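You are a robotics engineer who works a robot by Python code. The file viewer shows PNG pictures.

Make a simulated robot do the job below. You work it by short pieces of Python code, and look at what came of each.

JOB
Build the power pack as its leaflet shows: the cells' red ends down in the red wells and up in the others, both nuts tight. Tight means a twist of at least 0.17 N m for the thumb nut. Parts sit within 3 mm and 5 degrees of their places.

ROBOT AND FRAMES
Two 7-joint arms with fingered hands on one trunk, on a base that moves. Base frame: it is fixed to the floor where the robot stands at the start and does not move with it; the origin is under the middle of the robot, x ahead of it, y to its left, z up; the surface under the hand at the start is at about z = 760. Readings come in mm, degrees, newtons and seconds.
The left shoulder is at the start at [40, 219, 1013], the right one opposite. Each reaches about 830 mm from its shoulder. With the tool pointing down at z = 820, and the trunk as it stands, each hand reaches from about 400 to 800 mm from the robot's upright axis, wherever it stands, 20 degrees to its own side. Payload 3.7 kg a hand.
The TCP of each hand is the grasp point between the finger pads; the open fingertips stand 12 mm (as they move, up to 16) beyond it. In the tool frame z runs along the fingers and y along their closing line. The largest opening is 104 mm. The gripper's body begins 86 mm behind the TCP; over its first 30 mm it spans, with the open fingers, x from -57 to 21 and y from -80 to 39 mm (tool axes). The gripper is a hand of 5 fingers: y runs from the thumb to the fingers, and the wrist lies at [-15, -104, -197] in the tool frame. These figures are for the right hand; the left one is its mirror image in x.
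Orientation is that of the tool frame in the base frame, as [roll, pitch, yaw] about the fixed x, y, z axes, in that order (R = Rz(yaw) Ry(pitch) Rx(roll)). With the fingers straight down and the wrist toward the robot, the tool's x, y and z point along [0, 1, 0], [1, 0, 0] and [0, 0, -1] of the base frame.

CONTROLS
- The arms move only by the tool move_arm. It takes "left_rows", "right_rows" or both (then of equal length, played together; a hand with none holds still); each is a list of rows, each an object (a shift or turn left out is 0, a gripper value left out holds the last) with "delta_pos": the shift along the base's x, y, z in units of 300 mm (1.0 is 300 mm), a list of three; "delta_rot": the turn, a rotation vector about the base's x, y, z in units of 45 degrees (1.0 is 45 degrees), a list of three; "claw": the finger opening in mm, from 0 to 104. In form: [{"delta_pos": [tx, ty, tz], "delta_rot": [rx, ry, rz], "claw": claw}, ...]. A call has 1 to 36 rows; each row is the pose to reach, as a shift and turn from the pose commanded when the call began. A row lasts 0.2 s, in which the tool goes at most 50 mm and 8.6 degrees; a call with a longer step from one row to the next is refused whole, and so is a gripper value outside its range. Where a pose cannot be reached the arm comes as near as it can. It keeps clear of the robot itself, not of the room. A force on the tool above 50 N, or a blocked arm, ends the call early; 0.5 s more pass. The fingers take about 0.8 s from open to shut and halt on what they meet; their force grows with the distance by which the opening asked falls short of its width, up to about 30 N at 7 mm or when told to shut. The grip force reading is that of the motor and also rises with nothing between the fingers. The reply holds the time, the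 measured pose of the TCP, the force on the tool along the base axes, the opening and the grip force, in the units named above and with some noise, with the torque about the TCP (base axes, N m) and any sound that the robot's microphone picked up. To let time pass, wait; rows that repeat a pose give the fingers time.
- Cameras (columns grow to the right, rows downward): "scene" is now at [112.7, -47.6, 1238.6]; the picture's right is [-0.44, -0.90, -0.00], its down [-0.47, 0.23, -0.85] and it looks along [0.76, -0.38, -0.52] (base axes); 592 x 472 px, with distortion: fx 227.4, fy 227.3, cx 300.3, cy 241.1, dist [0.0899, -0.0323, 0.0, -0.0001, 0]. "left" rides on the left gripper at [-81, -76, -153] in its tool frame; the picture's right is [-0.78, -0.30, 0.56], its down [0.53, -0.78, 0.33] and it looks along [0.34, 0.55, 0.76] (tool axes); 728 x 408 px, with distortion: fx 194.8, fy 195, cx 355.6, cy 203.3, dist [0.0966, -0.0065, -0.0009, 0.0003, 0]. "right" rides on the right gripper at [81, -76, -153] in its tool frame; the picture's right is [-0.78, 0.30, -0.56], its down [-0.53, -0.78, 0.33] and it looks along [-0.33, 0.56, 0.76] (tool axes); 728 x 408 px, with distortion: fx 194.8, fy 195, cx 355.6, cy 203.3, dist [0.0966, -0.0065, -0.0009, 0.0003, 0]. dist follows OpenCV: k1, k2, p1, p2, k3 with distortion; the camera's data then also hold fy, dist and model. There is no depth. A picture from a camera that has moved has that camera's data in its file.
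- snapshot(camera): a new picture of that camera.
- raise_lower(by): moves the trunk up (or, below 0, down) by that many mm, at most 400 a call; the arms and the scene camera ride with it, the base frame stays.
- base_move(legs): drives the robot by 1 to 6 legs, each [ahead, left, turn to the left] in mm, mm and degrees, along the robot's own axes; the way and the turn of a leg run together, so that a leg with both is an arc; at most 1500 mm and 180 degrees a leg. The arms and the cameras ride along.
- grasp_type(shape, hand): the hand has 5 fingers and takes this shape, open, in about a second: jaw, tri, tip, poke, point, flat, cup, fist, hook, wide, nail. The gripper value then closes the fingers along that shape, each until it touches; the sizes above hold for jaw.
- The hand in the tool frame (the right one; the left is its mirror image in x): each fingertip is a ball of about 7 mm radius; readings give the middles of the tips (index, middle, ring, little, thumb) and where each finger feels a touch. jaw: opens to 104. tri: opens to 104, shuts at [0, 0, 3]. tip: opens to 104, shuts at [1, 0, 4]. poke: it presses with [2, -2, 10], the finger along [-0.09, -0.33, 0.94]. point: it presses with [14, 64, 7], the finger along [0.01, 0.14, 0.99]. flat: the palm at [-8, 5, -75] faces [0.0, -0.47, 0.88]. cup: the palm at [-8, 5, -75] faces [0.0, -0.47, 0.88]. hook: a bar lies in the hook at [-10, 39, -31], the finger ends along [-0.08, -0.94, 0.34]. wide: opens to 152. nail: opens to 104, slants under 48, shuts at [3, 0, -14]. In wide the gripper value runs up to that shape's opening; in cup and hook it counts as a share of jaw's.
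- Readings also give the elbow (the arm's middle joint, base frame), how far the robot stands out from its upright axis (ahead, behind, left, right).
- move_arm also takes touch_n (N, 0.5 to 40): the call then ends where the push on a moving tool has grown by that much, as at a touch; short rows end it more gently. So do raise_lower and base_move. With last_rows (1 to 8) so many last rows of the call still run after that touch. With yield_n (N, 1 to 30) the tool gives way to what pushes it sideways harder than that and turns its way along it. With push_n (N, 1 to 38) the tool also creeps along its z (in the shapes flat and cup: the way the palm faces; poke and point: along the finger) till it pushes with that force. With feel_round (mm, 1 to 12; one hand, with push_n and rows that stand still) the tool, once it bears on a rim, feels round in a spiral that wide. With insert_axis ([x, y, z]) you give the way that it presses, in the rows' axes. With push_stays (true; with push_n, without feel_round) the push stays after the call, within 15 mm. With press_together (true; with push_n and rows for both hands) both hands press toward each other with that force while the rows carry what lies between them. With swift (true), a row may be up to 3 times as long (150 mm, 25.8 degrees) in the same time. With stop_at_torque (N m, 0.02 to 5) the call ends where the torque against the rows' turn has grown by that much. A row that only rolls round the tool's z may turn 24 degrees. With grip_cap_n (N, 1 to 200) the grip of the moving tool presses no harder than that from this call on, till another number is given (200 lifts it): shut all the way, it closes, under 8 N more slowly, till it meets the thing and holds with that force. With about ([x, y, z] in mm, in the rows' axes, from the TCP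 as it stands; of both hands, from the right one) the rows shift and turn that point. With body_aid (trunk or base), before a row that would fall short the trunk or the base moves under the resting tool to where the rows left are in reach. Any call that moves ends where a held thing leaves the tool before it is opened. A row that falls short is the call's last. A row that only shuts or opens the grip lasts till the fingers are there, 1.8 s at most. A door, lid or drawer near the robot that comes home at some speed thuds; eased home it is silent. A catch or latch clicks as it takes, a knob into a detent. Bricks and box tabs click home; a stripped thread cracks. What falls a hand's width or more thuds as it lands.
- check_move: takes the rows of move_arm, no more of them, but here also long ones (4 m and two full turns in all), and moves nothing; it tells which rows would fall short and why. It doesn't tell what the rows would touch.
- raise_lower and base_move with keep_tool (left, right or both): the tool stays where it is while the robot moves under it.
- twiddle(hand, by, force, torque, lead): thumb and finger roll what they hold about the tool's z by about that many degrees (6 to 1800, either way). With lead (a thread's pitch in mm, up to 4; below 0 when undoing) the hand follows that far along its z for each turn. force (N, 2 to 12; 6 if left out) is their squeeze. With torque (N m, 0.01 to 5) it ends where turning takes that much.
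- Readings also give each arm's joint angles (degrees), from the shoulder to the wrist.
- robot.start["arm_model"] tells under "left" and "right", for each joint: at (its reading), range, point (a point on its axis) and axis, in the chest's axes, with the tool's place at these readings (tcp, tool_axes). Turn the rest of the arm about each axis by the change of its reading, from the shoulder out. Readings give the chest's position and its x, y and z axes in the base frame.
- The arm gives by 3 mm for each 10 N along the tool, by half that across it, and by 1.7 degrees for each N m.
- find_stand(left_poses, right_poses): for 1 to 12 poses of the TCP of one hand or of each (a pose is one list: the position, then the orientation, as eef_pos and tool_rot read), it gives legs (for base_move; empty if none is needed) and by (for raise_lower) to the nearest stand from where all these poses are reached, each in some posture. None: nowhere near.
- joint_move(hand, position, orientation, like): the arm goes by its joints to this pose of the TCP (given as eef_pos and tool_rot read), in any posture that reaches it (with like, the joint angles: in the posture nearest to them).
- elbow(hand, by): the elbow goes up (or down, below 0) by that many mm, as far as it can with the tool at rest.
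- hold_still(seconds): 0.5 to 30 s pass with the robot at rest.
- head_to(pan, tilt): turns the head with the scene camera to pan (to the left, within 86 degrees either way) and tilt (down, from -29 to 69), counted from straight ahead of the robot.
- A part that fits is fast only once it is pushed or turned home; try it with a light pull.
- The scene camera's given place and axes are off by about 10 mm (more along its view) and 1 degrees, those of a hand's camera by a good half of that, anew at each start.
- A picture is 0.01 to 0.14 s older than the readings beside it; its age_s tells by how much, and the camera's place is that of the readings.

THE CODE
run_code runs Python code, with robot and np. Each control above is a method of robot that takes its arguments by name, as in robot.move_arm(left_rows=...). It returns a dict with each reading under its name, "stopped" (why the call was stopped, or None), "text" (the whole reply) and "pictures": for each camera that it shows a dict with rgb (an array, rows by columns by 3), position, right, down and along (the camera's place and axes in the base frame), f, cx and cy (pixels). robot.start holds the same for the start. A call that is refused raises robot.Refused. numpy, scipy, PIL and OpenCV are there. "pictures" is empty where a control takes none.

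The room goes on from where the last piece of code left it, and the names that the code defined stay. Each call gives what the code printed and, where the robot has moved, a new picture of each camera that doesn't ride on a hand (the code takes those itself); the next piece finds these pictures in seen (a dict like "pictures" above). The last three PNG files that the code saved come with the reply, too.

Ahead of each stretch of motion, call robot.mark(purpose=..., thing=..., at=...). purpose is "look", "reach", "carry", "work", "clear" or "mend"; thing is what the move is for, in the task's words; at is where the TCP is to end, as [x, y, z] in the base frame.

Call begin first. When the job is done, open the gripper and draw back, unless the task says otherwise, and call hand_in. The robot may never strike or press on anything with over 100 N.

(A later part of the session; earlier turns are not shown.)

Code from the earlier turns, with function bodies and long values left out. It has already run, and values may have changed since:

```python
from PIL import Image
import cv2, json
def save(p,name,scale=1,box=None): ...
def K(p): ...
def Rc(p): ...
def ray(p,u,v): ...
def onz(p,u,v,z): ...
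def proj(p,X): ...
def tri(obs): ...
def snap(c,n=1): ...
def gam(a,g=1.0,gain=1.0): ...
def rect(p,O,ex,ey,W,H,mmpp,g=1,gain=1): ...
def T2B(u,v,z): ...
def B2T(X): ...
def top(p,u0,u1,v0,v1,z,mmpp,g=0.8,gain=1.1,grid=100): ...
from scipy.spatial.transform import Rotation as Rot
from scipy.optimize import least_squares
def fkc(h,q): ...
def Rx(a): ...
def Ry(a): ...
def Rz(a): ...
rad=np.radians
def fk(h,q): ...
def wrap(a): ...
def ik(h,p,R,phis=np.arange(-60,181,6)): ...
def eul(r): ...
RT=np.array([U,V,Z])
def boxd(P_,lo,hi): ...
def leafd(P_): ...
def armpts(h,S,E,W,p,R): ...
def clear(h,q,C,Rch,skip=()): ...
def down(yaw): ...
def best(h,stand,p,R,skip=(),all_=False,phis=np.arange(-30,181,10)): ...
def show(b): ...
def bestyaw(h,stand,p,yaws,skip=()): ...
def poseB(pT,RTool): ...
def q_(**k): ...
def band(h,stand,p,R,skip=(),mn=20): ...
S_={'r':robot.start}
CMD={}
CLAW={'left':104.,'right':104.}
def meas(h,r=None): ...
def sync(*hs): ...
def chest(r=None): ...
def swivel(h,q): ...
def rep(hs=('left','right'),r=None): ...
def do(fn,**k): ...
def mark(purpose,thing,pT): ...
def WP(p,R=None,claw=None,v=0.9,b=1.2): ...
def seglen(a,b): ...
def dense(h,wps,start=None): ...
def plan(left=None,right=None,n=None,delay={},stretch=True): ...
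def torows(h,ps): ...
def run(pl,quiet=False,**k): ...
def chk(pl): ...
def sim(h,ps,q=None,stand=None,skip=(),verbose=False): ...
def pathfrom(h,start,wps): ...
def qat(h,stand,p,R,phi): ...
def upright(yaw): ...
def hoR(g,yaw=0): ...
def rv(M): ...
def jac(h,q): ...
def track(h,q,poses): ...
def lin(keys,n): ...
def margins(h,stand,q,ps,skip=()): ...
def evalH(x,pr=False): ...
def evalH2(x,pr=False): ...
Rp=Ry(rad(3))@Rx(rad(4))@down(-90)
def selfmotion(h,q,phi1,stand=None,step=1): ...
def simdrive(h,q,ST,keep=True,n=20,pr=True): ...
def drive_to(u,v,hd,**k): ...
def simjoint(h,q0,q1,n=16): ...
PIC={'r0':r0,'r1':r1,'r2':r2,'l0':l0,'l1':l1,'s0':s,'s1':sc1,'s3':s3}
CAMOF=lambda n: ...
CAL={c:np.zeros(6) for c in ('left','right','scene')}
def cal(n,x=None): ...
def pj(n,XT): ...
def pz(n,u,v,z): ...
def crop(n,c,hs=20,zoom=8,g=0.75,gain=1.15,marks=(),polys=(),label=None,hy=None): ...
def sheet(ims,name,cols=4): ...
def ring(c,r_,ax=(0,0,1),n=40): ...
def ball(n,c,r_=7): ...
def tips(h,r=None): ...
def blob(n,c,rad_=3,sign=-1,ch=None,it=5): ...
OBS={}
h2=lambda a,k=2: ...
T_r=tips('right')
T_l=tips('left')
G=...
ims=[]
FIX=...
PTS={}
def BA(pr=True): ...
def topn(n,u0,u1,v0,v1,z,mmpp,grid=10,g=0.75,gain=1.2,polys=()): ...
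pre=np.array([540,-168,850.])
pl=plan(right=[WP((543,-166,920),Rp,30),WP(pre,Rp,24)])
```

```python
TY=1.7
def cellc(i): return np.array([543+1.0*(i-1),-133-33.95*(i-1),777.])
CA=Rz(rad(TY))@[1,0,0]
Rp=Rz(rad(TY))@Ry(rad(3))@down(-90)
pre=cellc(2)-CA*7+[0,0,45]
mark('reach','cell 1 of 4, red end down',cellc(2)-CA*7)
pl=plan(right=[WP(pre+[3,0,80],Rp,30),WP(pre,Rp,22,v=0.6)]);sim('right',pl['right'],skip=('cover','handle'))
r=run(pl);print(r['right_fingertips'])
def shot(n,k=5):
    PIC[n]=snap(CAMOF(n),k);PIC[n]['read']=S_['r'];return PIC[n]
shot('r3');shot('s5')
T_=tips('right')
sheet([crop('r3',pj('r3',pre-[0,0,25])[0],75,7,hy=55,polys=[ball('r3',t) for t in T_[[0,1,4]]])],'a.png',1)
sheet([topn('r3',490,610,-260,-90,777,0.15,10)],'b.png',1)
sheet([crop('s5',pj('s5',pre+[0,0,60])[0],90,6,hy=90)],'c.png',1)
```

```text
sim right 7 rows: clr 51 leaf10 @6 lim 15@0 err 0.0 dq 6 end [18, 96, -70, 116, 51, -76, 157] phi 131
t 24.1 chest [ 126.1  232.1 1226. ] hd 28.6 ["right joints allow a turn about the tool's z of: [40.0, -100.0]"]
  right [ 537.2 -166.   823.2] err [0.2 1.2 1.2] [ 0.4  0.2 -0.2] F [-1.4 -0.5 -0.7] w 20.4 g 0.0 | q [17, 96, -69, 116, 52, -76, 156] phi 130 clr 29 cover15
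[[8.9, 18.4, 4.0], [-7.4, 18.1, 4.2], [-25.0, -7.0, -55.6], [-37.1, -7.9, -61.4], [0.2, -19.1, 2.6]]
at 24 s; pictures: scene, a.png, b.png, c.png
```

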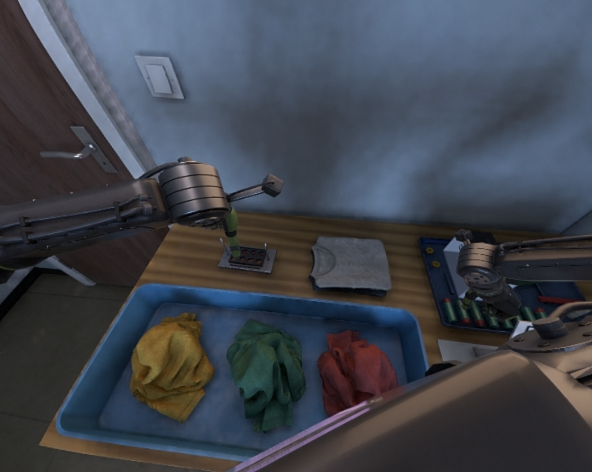

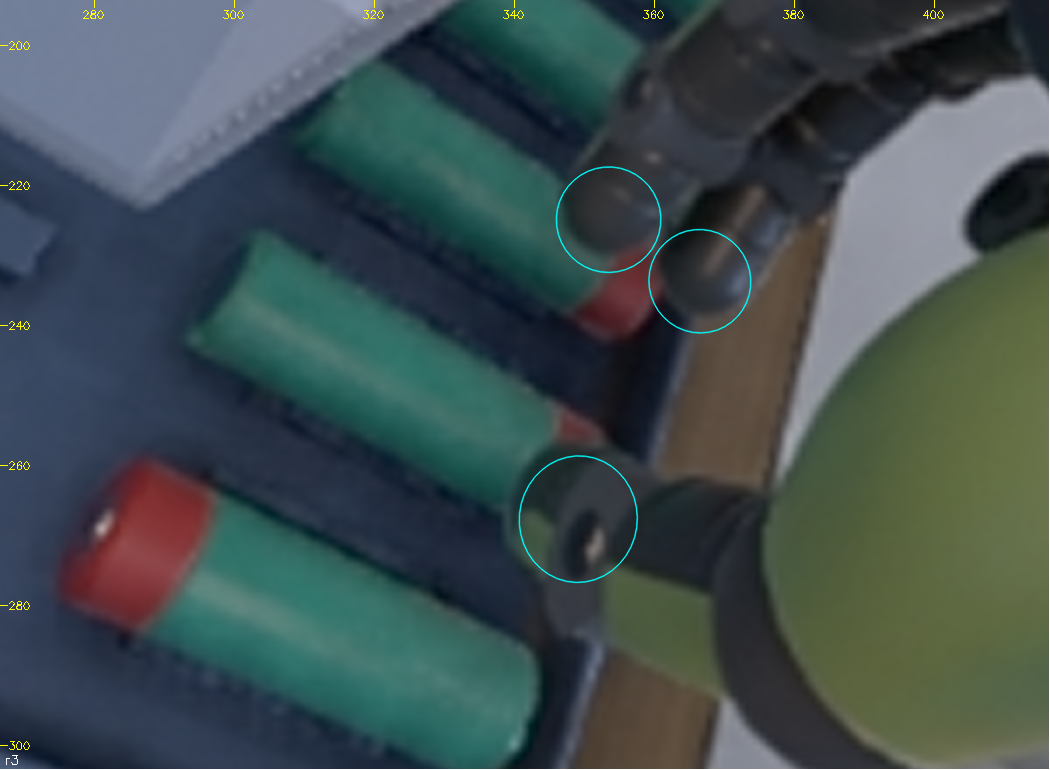

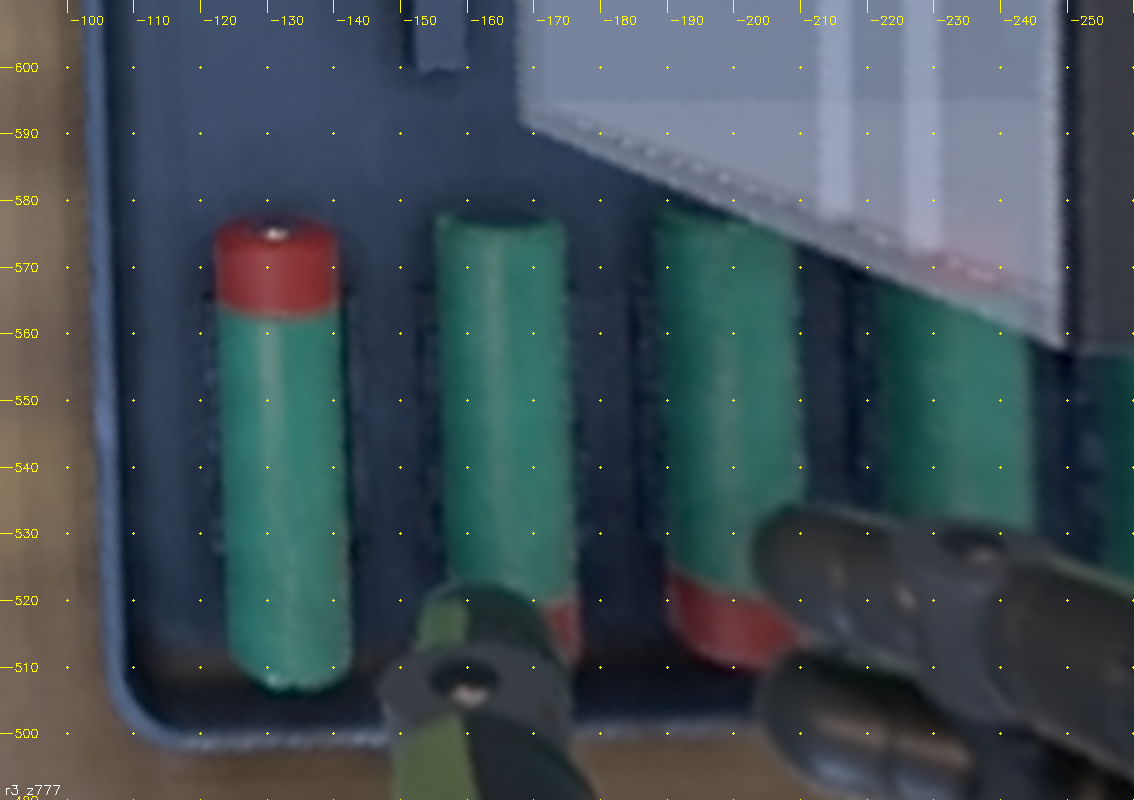

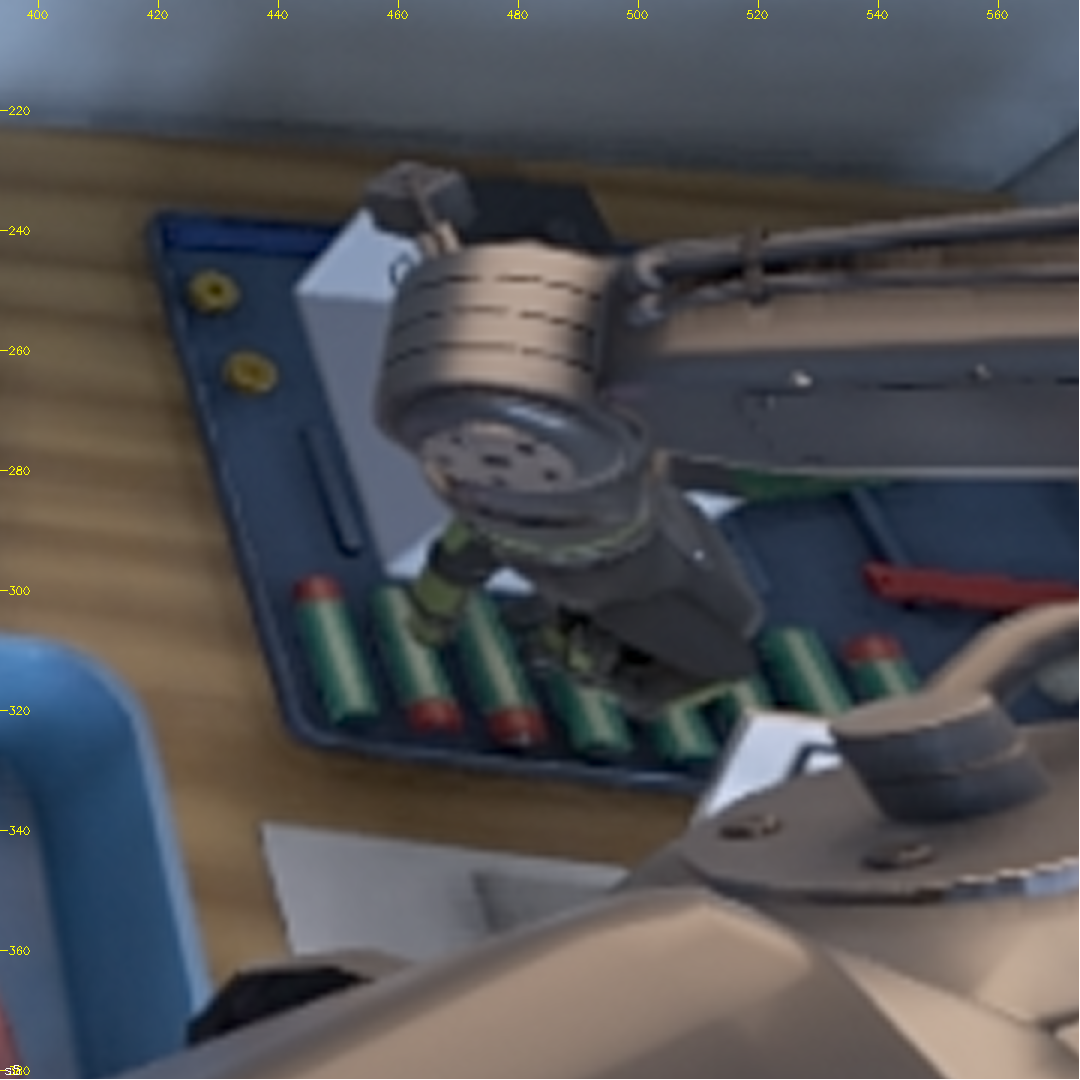

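```python
def line(h,p1,n,R=None,claw=None,ease=False):
    p0,Ra=CMD[h];R=Ra if R is None else R;w=Rot.from_matrix(R@Ra.T).as_rotvec();out=[]
    for t in np.arange(1,n+1)/n:
        if ease: t=t*t*(3-2*t)
        out.append((p0+(np.array(p1)-p0)*t,Rot.from_rotvec(w*t).as_matrix()@Ra,claw))
    return {h:out}
g=np.array([534,-166.6,779.])
pl=line('right',g+[0,0,17],3,claw=19.0,ease=True);sim('right',line('right',g,4)['right'],skip=('cover','handle'))
r=run(pl);print(r['right_fingertips'])
r=run(line('right',g,5),touch_n=3.5);print(r['right_fingertips'])
shot('r4');T_=tips('right')
sheet([crop('r4',pj('r4',g)[0],75,7,hy=55,polys=[ball('r4',t) for t in T_[[0,1,4]]])],'a.png',1)
sheet([topn('r4',490,610,-260,-90,777,0.15,10)],'b.png',1)
```

```text
sim right 4 rows: clr 35 leaf9 @3 lim 13@3 err 0.0 dq 2 end [15, 90, -71, 111, 47, -75, 159] phi 131
t 25.0 chest [ 126.2  232.  1226. ] hd 28.6 ["right joints allow a turn about the tool's z of: [30.0, -100.0]"]
  right [ 534.1 -165.9  795.2] err [ 0.1  0.7 -0.8] [ 0.4  0.2 -0.2] F [-0.1 -0.6 -0.3] w 17.5 g 0.0 | q [16, 92, -70, 113, 49, -75, 158] phi 131 clr 24 cover15
[[9.3, 16.4, 3.4], [-7.8, 17.6, 4.4], [-25.0, -7.0, -55.6], [-37.1, -7.9, -61.4], [-0.4, -17.0, 3.3]]
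STOPPED: stopped in row 5 (right hand): the force on the tool changed by as much as was asked; the commanded pose now lies on the row's line, as far along as the tool got
t 26.8 chest [ 126.2  232.1 1226. ] hd 28.6 ['right_touch: [-, [-9.0, 30.6, 2.3], -, -, -]', "right joints allow a turn about the tool's z of: [40.0, -100.0]", "stopped in row 5 (right hand): the force on the tool changed by as much as was asked; the commanded pose now lies on the row's line, as far along as the tool got"]
  right [ 534.5 -167.   783.3] err [0. 0. 0.] [0. 0. 0.] F [-0.2  0.   0.8] w 17.5 g 0.2 | q [15, 90, -70, 111, 48, -75, 158] phi 131 clr 23 cover15
[[9.3, 16.4, 3.4], [-9.1, 15.3, 2.3], [-25.0, -7.0, -55.6], [-37.1, -7.9, -61.4], [0.2, -17.8, 3.6]]
at 27 s; pictures: scene, a.png, b.png
```

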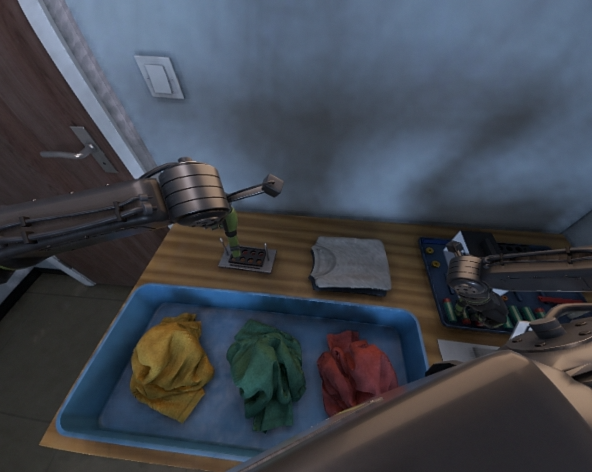

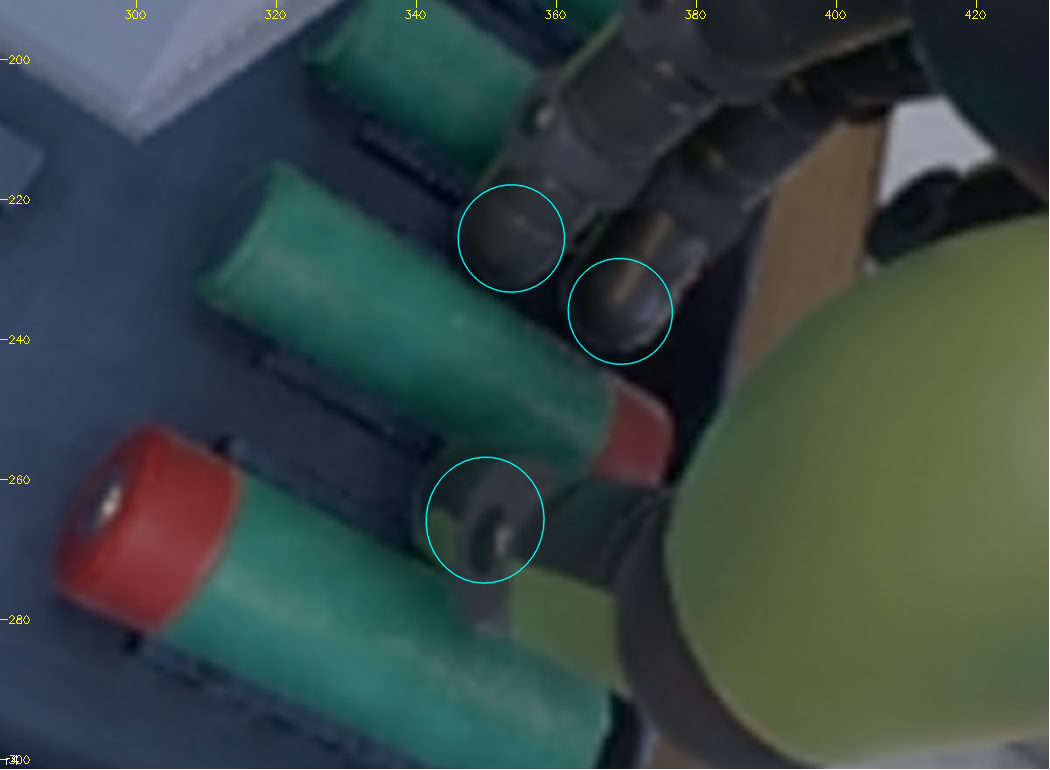

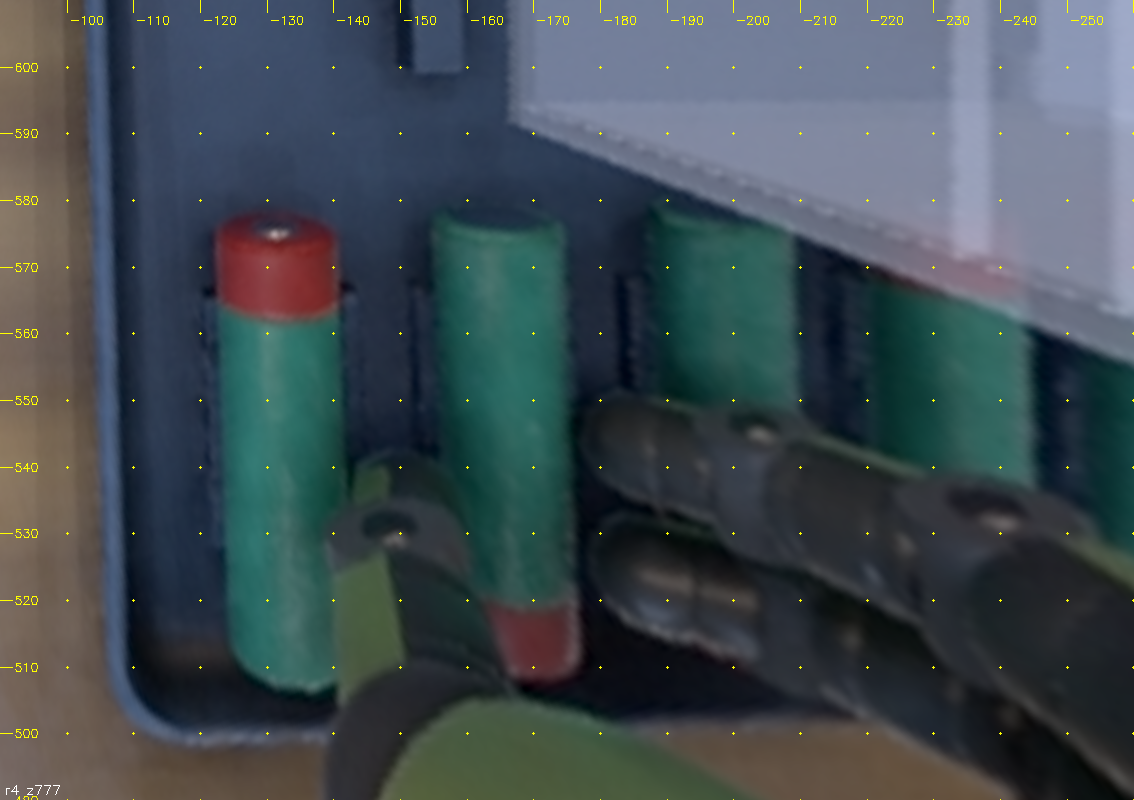

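```python
def toolray(n,u,v):
    h=CAMOF(n);p,R=meas(h,PIC[n]['read']);c=cal(n);o=R.T@(B2T(c['position'])-p);d=R.T@B2T(ray(c,u,v));return o,d
def onx(n,u,v,x):
    o,d=toolray(n,u,v);return o+d*(x-o[0])/d[0]
def toolview(n,x,y0=-80,y1=80,z0=-110,z1=30,mm=0.15,g=0.6,gain=1.3):
    h=CAMOF(n);p,R=meas(h,PIC[n]['read']);Rb=RT.T@R
    im=rect(cal(n),RT.T@p+Rb@[x,y0,z0],Rb[:,1],Rb[:,2],y1-y0,z1-z0,mm,g,gain).copy()
    for y in range(y0,y1,10):
        cv2.putText(im,str(y),(int((y-y0)/mm),12),0,0.4,(255,255,0),1)
        for z in range(z0,z1,10): cv2.circle(im,(int((y-y0)/mm),int((z-z0)/mm)),1,(255,255,0),-1)
    for z in range(z0,z1,10): cv2.putText(im,str(z),(2,int((z-z0)/mm)+4),0,0.4,(255,255,0),1)
    return im
Image.fromarray(toolview('r3',9)).save('a.png')
G2={'nutA':PTS['nutA'],'nutB':PTS['nutB'],'cvbNL':PTS['cvbNL'],'cvNL':PTS['cvNL'],'cvFL':PTS['cvFL'],'foot':PTS['foot'],'blueL':PTS['blueL'],'c1pin':(577,-132,774),'ribNL':(598,-153,772)}
ims=[]
for nm,X in G2.items():
    for n in ('r3','r4')+(('r2',) if nm in('c1pin','ribNL') else ()):
        c=pj(n,X)[0]
        if 3<c[0]<725 and 3<c[1]<405: ims.append(crop(n,c,14,10,marks=[c],label=nm+' '+n))
sheet(ims,'b.png',5)
save({'rgb':gam(PIC['r4']['rgb'],0.8,1.1)},'c.png',2)
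```

```text
at 27 s; pictures: a.png, b.png, c.png
```

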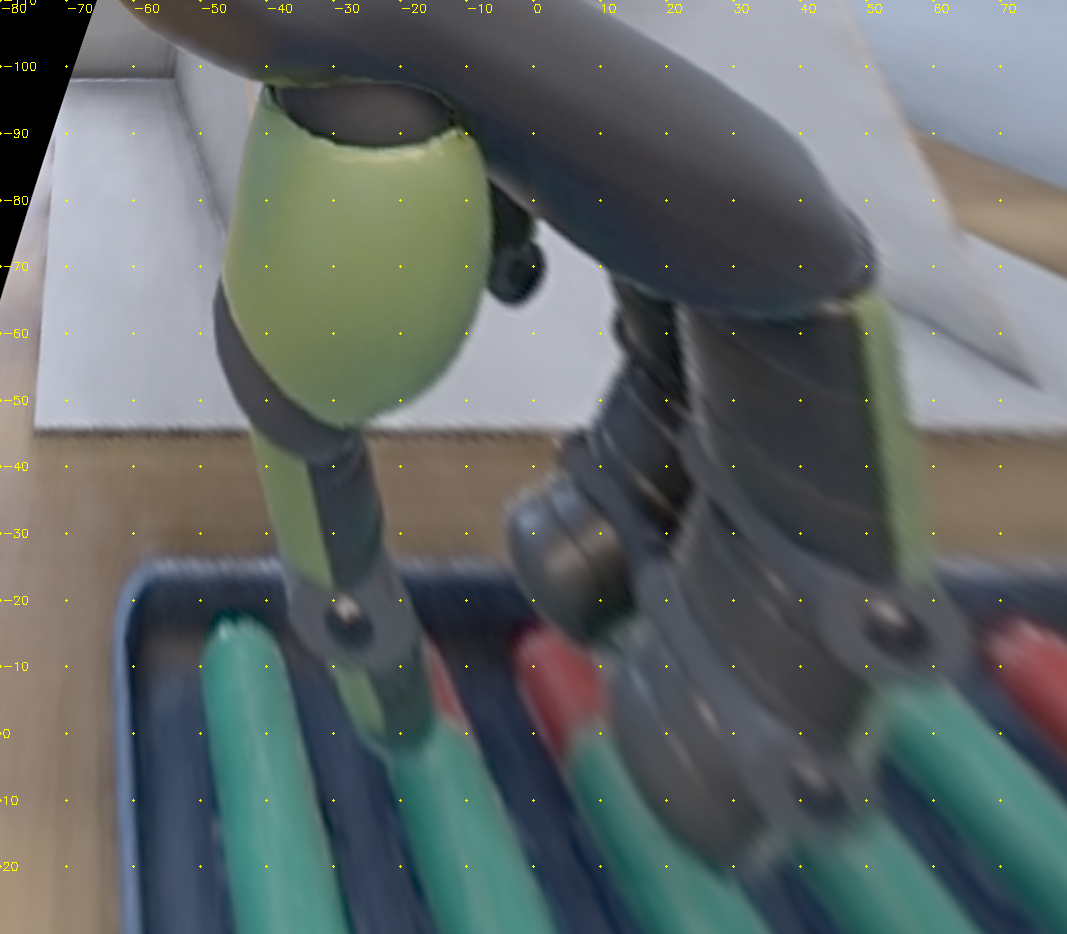

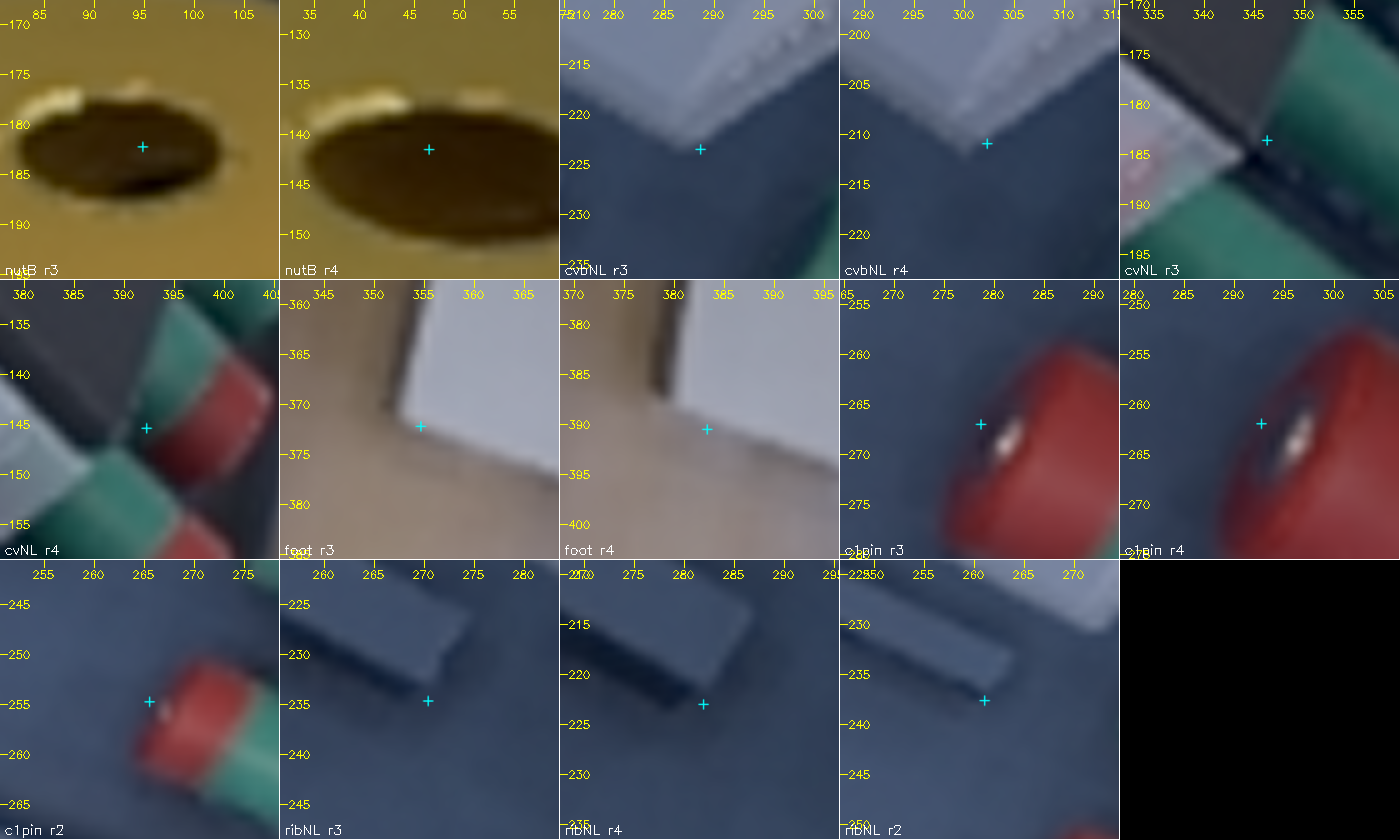

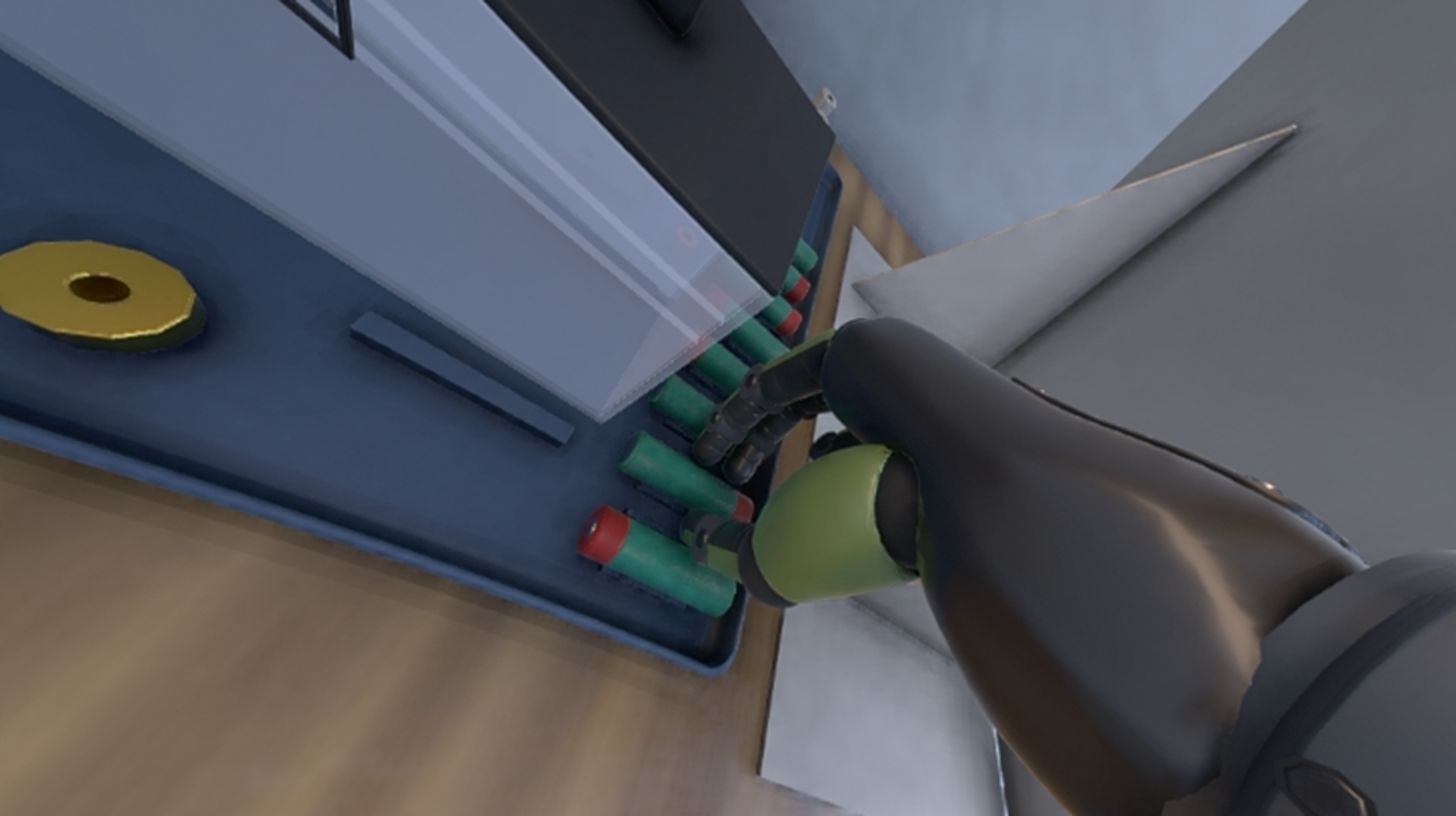

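```python
for k,v in {('nutB','r3'):(92.7,182.7),('nutB','r4'):(49.3,143.8),('cvbNL','r3'):(286.9,223.8),('cvbNL','r4'):(300.3,212.1),('cvNL','r3'):(344,185.2),('cvNL','r4'):(386.9,149.6),('foot','r3'):(352.5,371.6),('foot','r4'):(379.7,388.0),('c1pin','r3'):(280.6,268.2),('c1pin','r4'):(295.5,263.6),('c1pin','r2'):(266.9,255.8),('rib','r3'):(271.3,232.8),('rib','r4'):(283,221.4),('rib','r2'):(261.3,236.2)}.items(): OBS[k]=np.array(v)
OBS.pop(('cvNR','r2'))
T3=tips('right',PIC['r3']['read'])
FIX+=[('r3',T3[0],(353.7,223.6),1.0),('r3',T3[1],(366.8,232.3),1.0),('r3',T3[4],(348,267),1.5)]
BA()
sheet([topn(n,490,610,-410,-90,772.5,0.25,20) for n in ('r2','r0','r4')],'a.png',1)
```

```text
left [-3.91, -3.18, -6.78, -0.45, -0.28, 0.22] sd [2.35, 1.83, 3.12, 0.3, 0.43, 0.2]
right [-1.68, -0.32, 12.47, 0.44, 0.09, 0.3] sd [0.66, 0.65, 0.98, 0.12, 0.1, 0.12]
scene [-0.0, 0.0, -0.0, 0.0, -0.0, 0.0] sd [10.0, 10.0, 12.0, 1.0, 1.0, 1.0]
bBL [665.7 535.9 782.4] [2.8 4.4 5.1] {'l1': [-0.0, -0.2], 'r1': [-0.2, 0.1]}
bFL [607.8 536.6 782.2] [2.3 4.5 5.2] {'l1': [-0.0, 0.5], 'r1': [0.2, -0.1]}
blueL [ 794.7 -111.9  768.4] [1.4 1.  2.6] {'r2': [0.0, -0.0], 'l0': [-0.1, -0.0]}
c1pin [ 575.9 -130.7  777.6] [1.3 1.2 5.1] {'r3': [0.2, 0.2], 'r4': [-0.1, -0.1], 'r2': [-0.1, -0.3]}
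cvFL [ 763.4 -170.7  870.4] [1.4 1.1 2.8] {'r0': [-0.3, -0.1], 'r2': [0.0, -0.1]}
cvNL [ 589.  -173.6  867.6] [0.4 0.8 1. ] {'r0': [0.1, 1.2], 'r1': [-0.5, -0.1], 'r2': [0.0, 0.8], 'r3': [-0.1, 0.1], 'r4': [0.0, -0.3]}
cvbNL [ 589.6 -171.9  765. ] [0.5 0.8 1.8] {'r0': [-0.1, 0.1], 'r1': [-0.2, -0.3], 'r2': [-0.5, 0.1], 'r3': [0.4, 0.2], 'r4': [-0.0, -0.4]}
foot [460.6 -85.1 762.2] [0.6 0.5 1.3] {'r2': [-0.2, -0.2], 'l0': [0.1, 0.4], 'r1': [-0.1, -2.2], 'r3': [-0.0, -0.8], 'r4': [0.2, 0.4]}
leafTL [ 418.7  -85.9 1024.9] [0.7 0.5 1. ] {'r0': [-0.1, -0.2], 'r2': [0.0, -0.1]}
nutA [ 750.2 -121.8  774.8] [1.1 0.9 2.1] {'r2': [0.0, 0.1], 'r0': [0.8, 0.2], 'l0': [-0.0, -0.0]}
nutB [ 697.6 -130.8  773.9] [0.9 0.8 2. ] {'r2': [0.0, -0.5], 'r0': [0.2, 0.3], 'l0': [-0.1, 0.0], 'r3': [2.8, 0.1], 'r4': [-0.5, 0.0]}
pBL [680.8 566.  774.5] [3.3 5.4 5.7] {'l1': [-0.0, -0.0], 'r1': [-0.0, 0.0]}
pBR [680.5 393.9 771.4] [1.9 1.5 3.5] {'l1': [-0.0, -0.2], 'r1': [-0.2, 0.1]}
pFL [591.8 569.8 771.2] [2.3 5.7 6. ] {'l1': [-0.0, 0.1], 'r1': [0.0, -0.0]}
pFR [588.8 394.4 772.6] [1.4 1.6 3.3] {'l1': [0.0, -0.3], 'r1': [-0.2, 0.1]}
pcbR [ 706.7 -420.9  773.1] [2.1 5.6 6. ] {'r2': [-0.2, 0.1], 'r1': [0.1, 0.1]}
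postRf [634.7 410.8 773.6] [1.8 1.8 3.6] {'l1': [0.0, -0.5], 'r1': [-0.4, 0.2]}
postRt [634.9 411.9 862.7] [1.5 1.7 2.7] {'l1': [0.0, 0.2], 'r1': [0.1, -0.1]}
rib [ 598.2 -154.8  770.5] [0.9 2.1 6.3] {'r3': [0.1, 0.1], 'r4': [-0.3, -0.3], 'r2': [0.7, 0.4]}
fix [ 0.5  0.9  0.4  0.6 -0.1  0.2  0.1 -0.1 -0.3 -0.9  0.   1.  -0.1  1.   1.   0.1]
at 27 s; pictures: a.png
```

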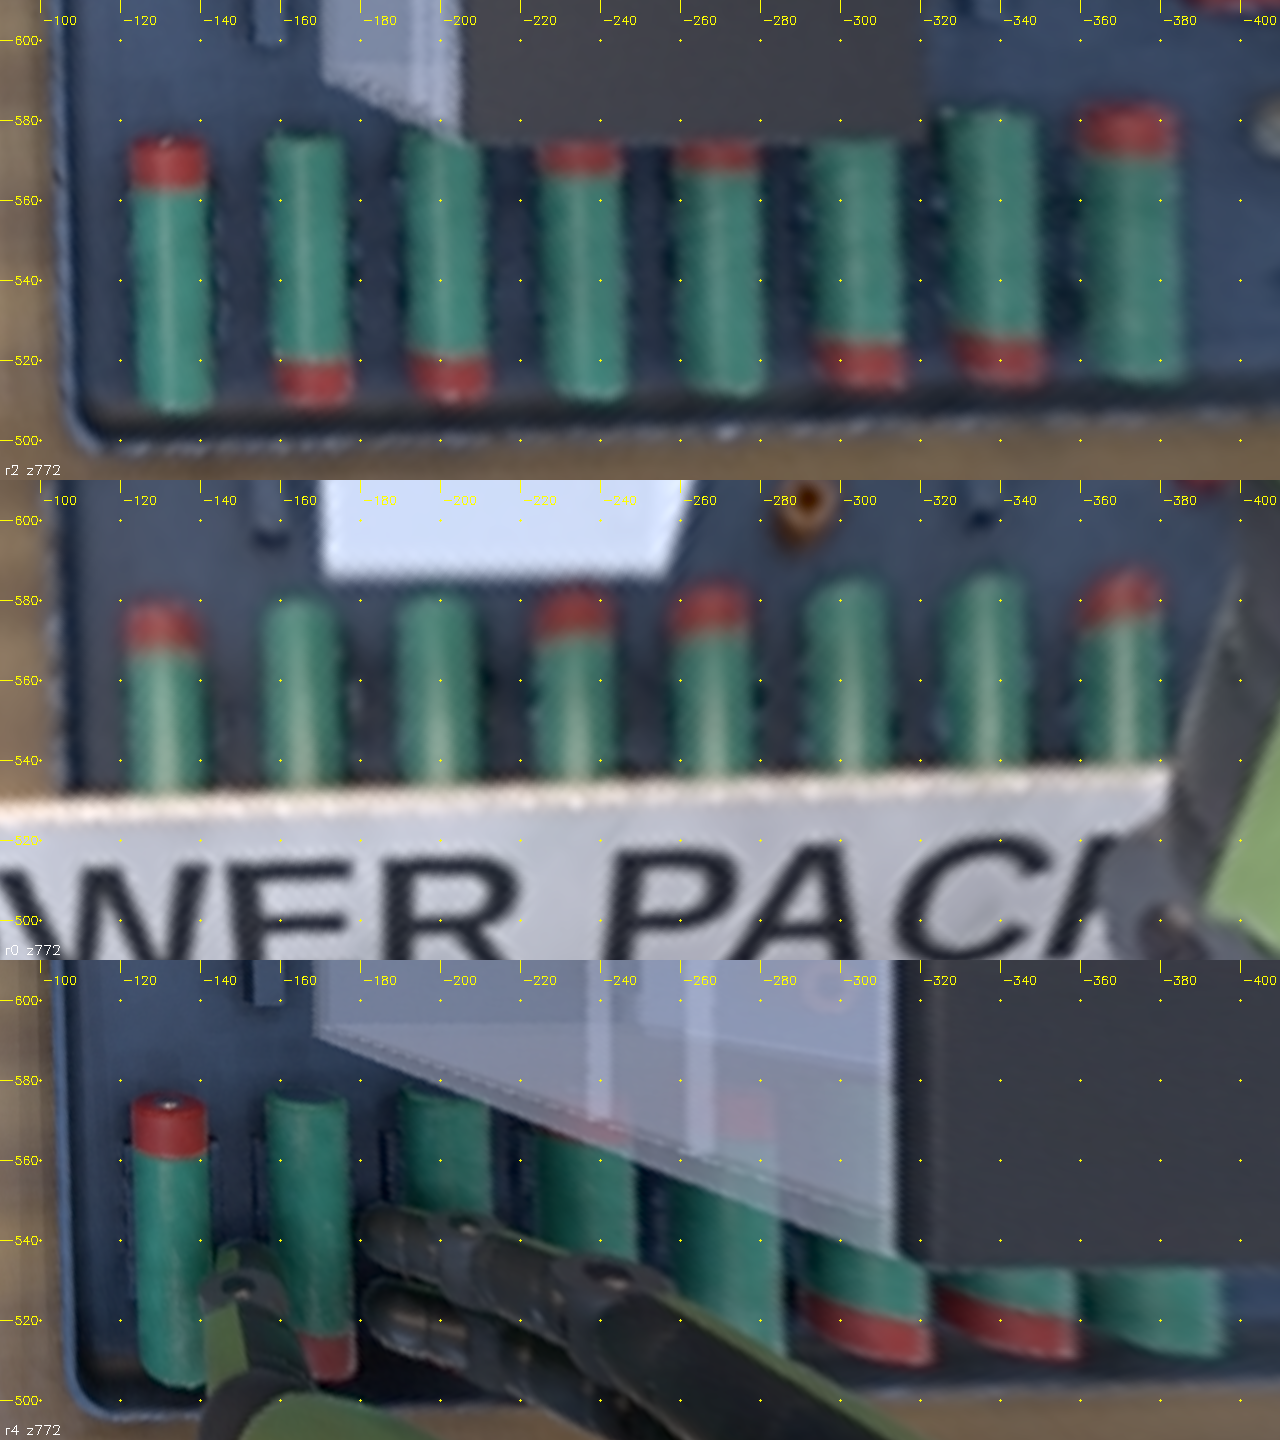

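```python
def grip(h,w,n=1,**k):
    p,R=CMD[h];r=do('move_arm',**{h+'_rows':[{'claw':float(w)}]*n},**k);CLAW[h]=float(w)
    if r['stopped'] or 'push_n' in k: sync(h)
    rep((h,));return r
run(line('right',CMD['right'][0]+[0,0.5,-1.8],1),quiet=True)
r=grip('right',0,grip_cap_n=10);print(r['right_fingertips'])
mark('carry','cell 1 of 4, red end down',(620,100,1000))
r=run(line('right',CMD['right'][0]+[0,0,40],4,ease=True));print(r['right_fingertips'])
shot('r5');T_=tips('right')
sheet([crop('r5',pj('r5',meas('right')[0])[0],75,7,hy=55,polys=[ball('r5',t) for t in T_[[0,1,4]]])],'a.png',1)
```

```text
t 28.4 chest [ 125.8  232.4 1226. ] hd 28.6 ['left_mean force: [-0.23, 0.2, 0.24]', 'right_mean force: [0.18, -0.26, 3.93]', 'right_touch: [[9.2, 8.4, 5.1], [-10.1, 6.8, 5.4], -, -, [-0.3, -7.9, 5.1]]', "right joints allow a turn about the tool's z of: [40.0, -100.0]"]
  right [ 535.  -166.6  780.9] err [ 0.5 -0.2 -0.6] [-0.2 -0.2  0. ] F [ 1.3 -1.3  3.9] w 10.8 g 9.9 | q [15, 90, -70, 111, 48, -75, 158] phi 131 clr 23 cover15
[[8.6, 12.5, 3.5], [-8.9, 13.8, 3.6], [-23.7, -7.1, -60.0], [-36.5, -8.2, -65.5], [-0.8, -12.1, 3.0]]
STOPPED: stopped in row 4 (right hand): the held thing left the tool; the commanded pose is now the measured one
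t 29.8 chest [ 126.2  232.  1226. ] hd 28.6 ["right joints allow a turn about the tool's z of: [40.0, -100.0]", 'stopped in row 4 (right hand): the held thing left the tool; the commanded pose is now the measured one']
  right [ 535.2 -165.6  817.5] err [0. 0. 0.] [0. 0. 0.] F [-0.6  0.4  0.8] w 0.0 g 2.5 | q [16, 96, -69, 116, 51, -76, 157] phi 131 clr 30 cover15
[[9.0, 5.9, 4.7], [-8.3, 5.7, 4.1], [-25.2, -6.7, -55.5], [-36.1, -7.3, -61.5], [0.0, -5.8, 3.0]]
at 30 s; pictures: scene, a.png
```

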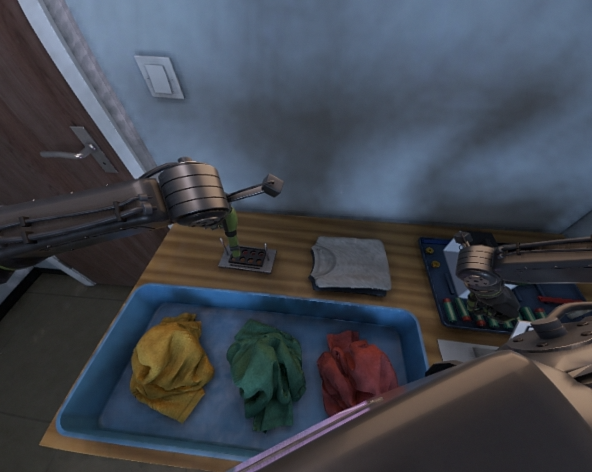

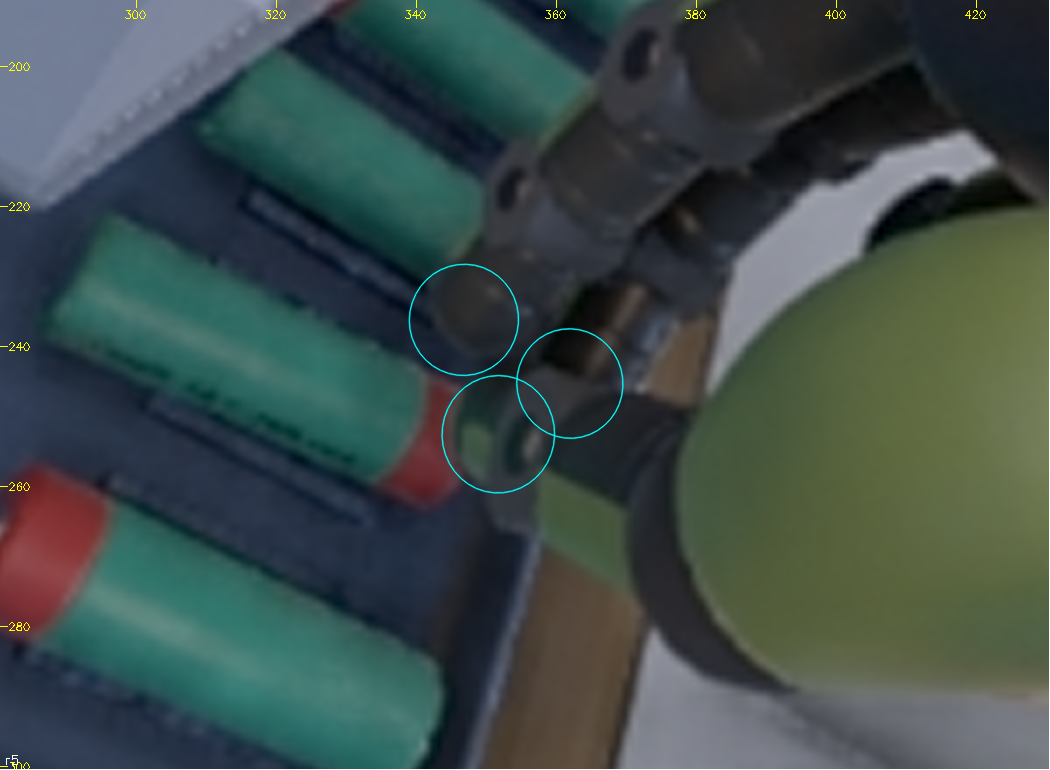

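```python
sheet([topn('r5',490,610,-260,-90,773,0.15,10)],'b.png',1)
Rp=Rz(rad(TY))@Ry(rad(2))@Rx(rad(-7))@down(-90)
print(Rp@[0,-17.3,3.3],Rp@[0,17,3.8])
g=np.array([541,-150.3,772.5])-Rp@[0,-17.3,3.3];print(g)
sim('right',line('right',g,4,Rp)['right'],skip=('cover','handle'))
```

```text
[-0.7 16.8 -5.4] [  0.5 -17.3  -1.7]
[ 541.7 -167.1  777.9]
 sim right 4 rows: clr 30 leaf9 @3 lim 11@3 err 0.0 dq 3 end [15, 85, -69, 109, 43, -85, 161] phi 126
at 30 s; pictures: b.png
```

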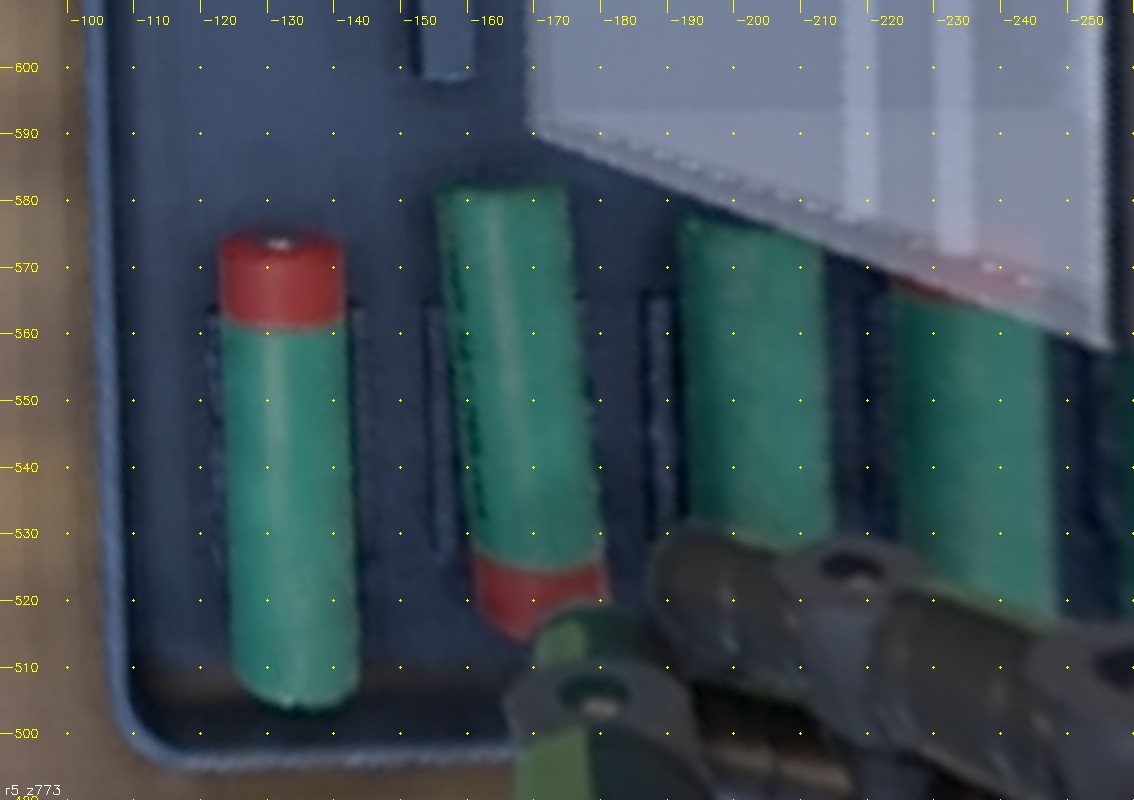

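```python
mark('mend','cell 1 of 4, red end down',(540,-168,777))
Rp=Rz(rad(4))@Ry(rad(2))@Rx(rad(-7))@down(-90)
g=np.array([539,-150.9,771.5])-Rp@[0,-17.5,3.3]
r=run(line('right',g+[0,0,16],4,Rp,claw=19.5,ease=True),quiet=True)
r=run(line('right',g,4),touch_n=5);print(r['right_fingertips']);print(tips('right')[[0,1,4]])
shot('r6');T_=tips('right')
sheet([crop('r6',pj('r6',g)[0],75,7,hy=55,polys=[ball('r6',t) for t in T_[[0,1,4]]])],'a.png',1)
```

```text
t 32.4 chest [ 124.9  233.3 1226.9] hd 28.6 ['right_touch: [-, [-8.8, 26.2, 5.1], -, -, [3.1, -20.5, 7.5]]', "right joints allow a turn about the tool's z of: [30.0, -120.0]"]
  right [ 539.1 -168.7  778.4] err [-1.3 -0.9  1.5] [ 0.  -0.1 -0. ] F [0.6 0.8 5. ] w 21.5 g 0.0 | q [14, 86, -70, 110, 41, -84, 160] phi 128 clr 25 cover15
[[7.9, 16.5, 2.5], [-9.1, 15.7, 3.3], [-25.2, -6.7, -55.5], [-36.1, -7.3, -61.5], [0.2, -16.7, 2.2]]
[[ 548.1 -184.8  777.7]
 [ 531.1 -185.3  777.3]
 [ 538.  -152.5  774.2]]
at 33 s; pictures: scene, a.png
```

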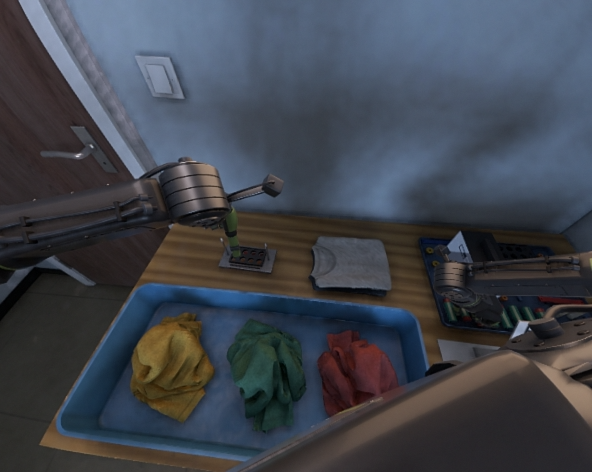

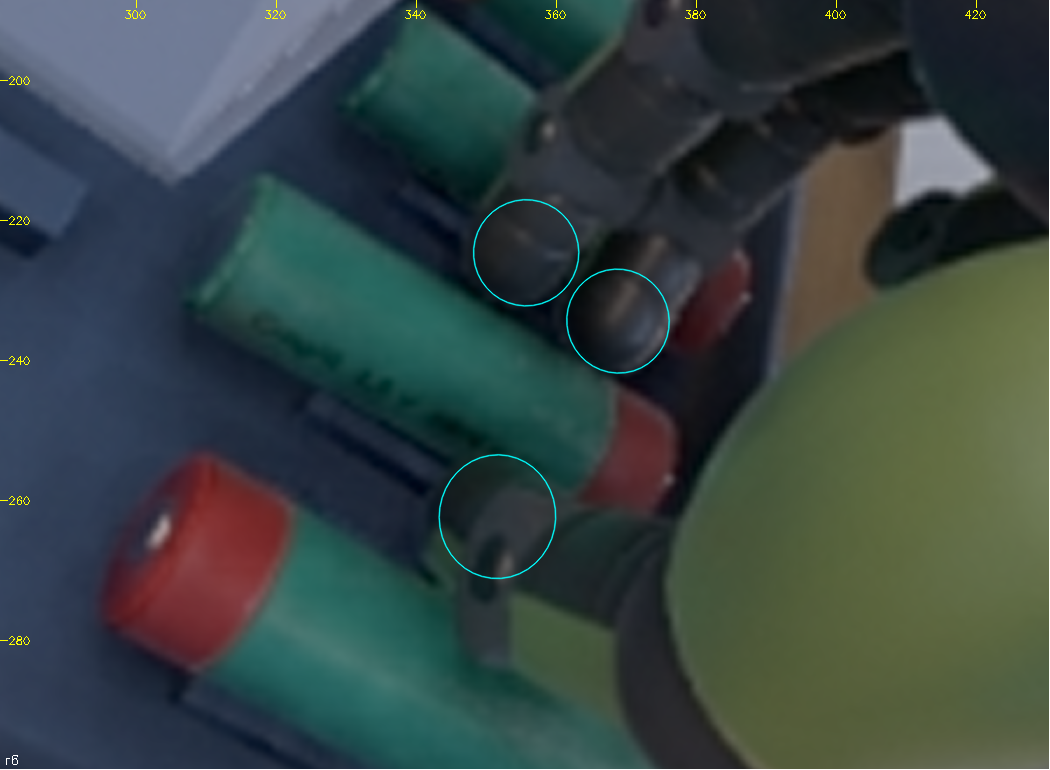

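```python
r=grip('right',0,grip_cap_n=5);print(r['right_fingertips']);print(tips('right')[[0,1,4]])
def feel(n=1):
    r=do('hold_still',seconds=0.5);return r
shot('r7');T_=tips('right')
sheet([crop('r7',pj('r7',g)[0],75,7,hy=55,polys=[ball('r7',t) for t in T_[[0,1,4]]])],'a.png',1)
```

```text
t 33.4 chest [ 124.7  233.4 1226.9] hd 28.6 ['left_mean force: [0.23, -0.04, -0.12]', 'right_mean force: [0.19, 0.95, 5.79]', 'right_touch: [[8.0, 7.9, 5.2], [-8.4, 12.0, 4.6], -, -, [0.5, -11.4, 7.1]]', "right joints allow a turn about the tool's z of: [30.0, -120.0]"]
  right [ 539.1 -168.6  778.7] err [-1.3 -0.8  1.8] [ 0.  -0.1 -0. ] F [-0.3  1.5  7.1] w 10.4 g 5.0 | q [14, 86, -69, 110, 41, -84, 160] phi 128 clr 25 cover15
[[7.3, 13.6, 4.3], [-7.9, 12.7, 4.2], [-25.2, -6.3, -56.7], [-35.9, -7.6, -63.8], [0.2, -14.5, 3.1]]
[[ 547.2 -182.1  775.8]
 [ 532.  -182.3  776.3]
 [ 538.1 -154.7  773.9]]
at 33 s; pictures: scene, a.png
```

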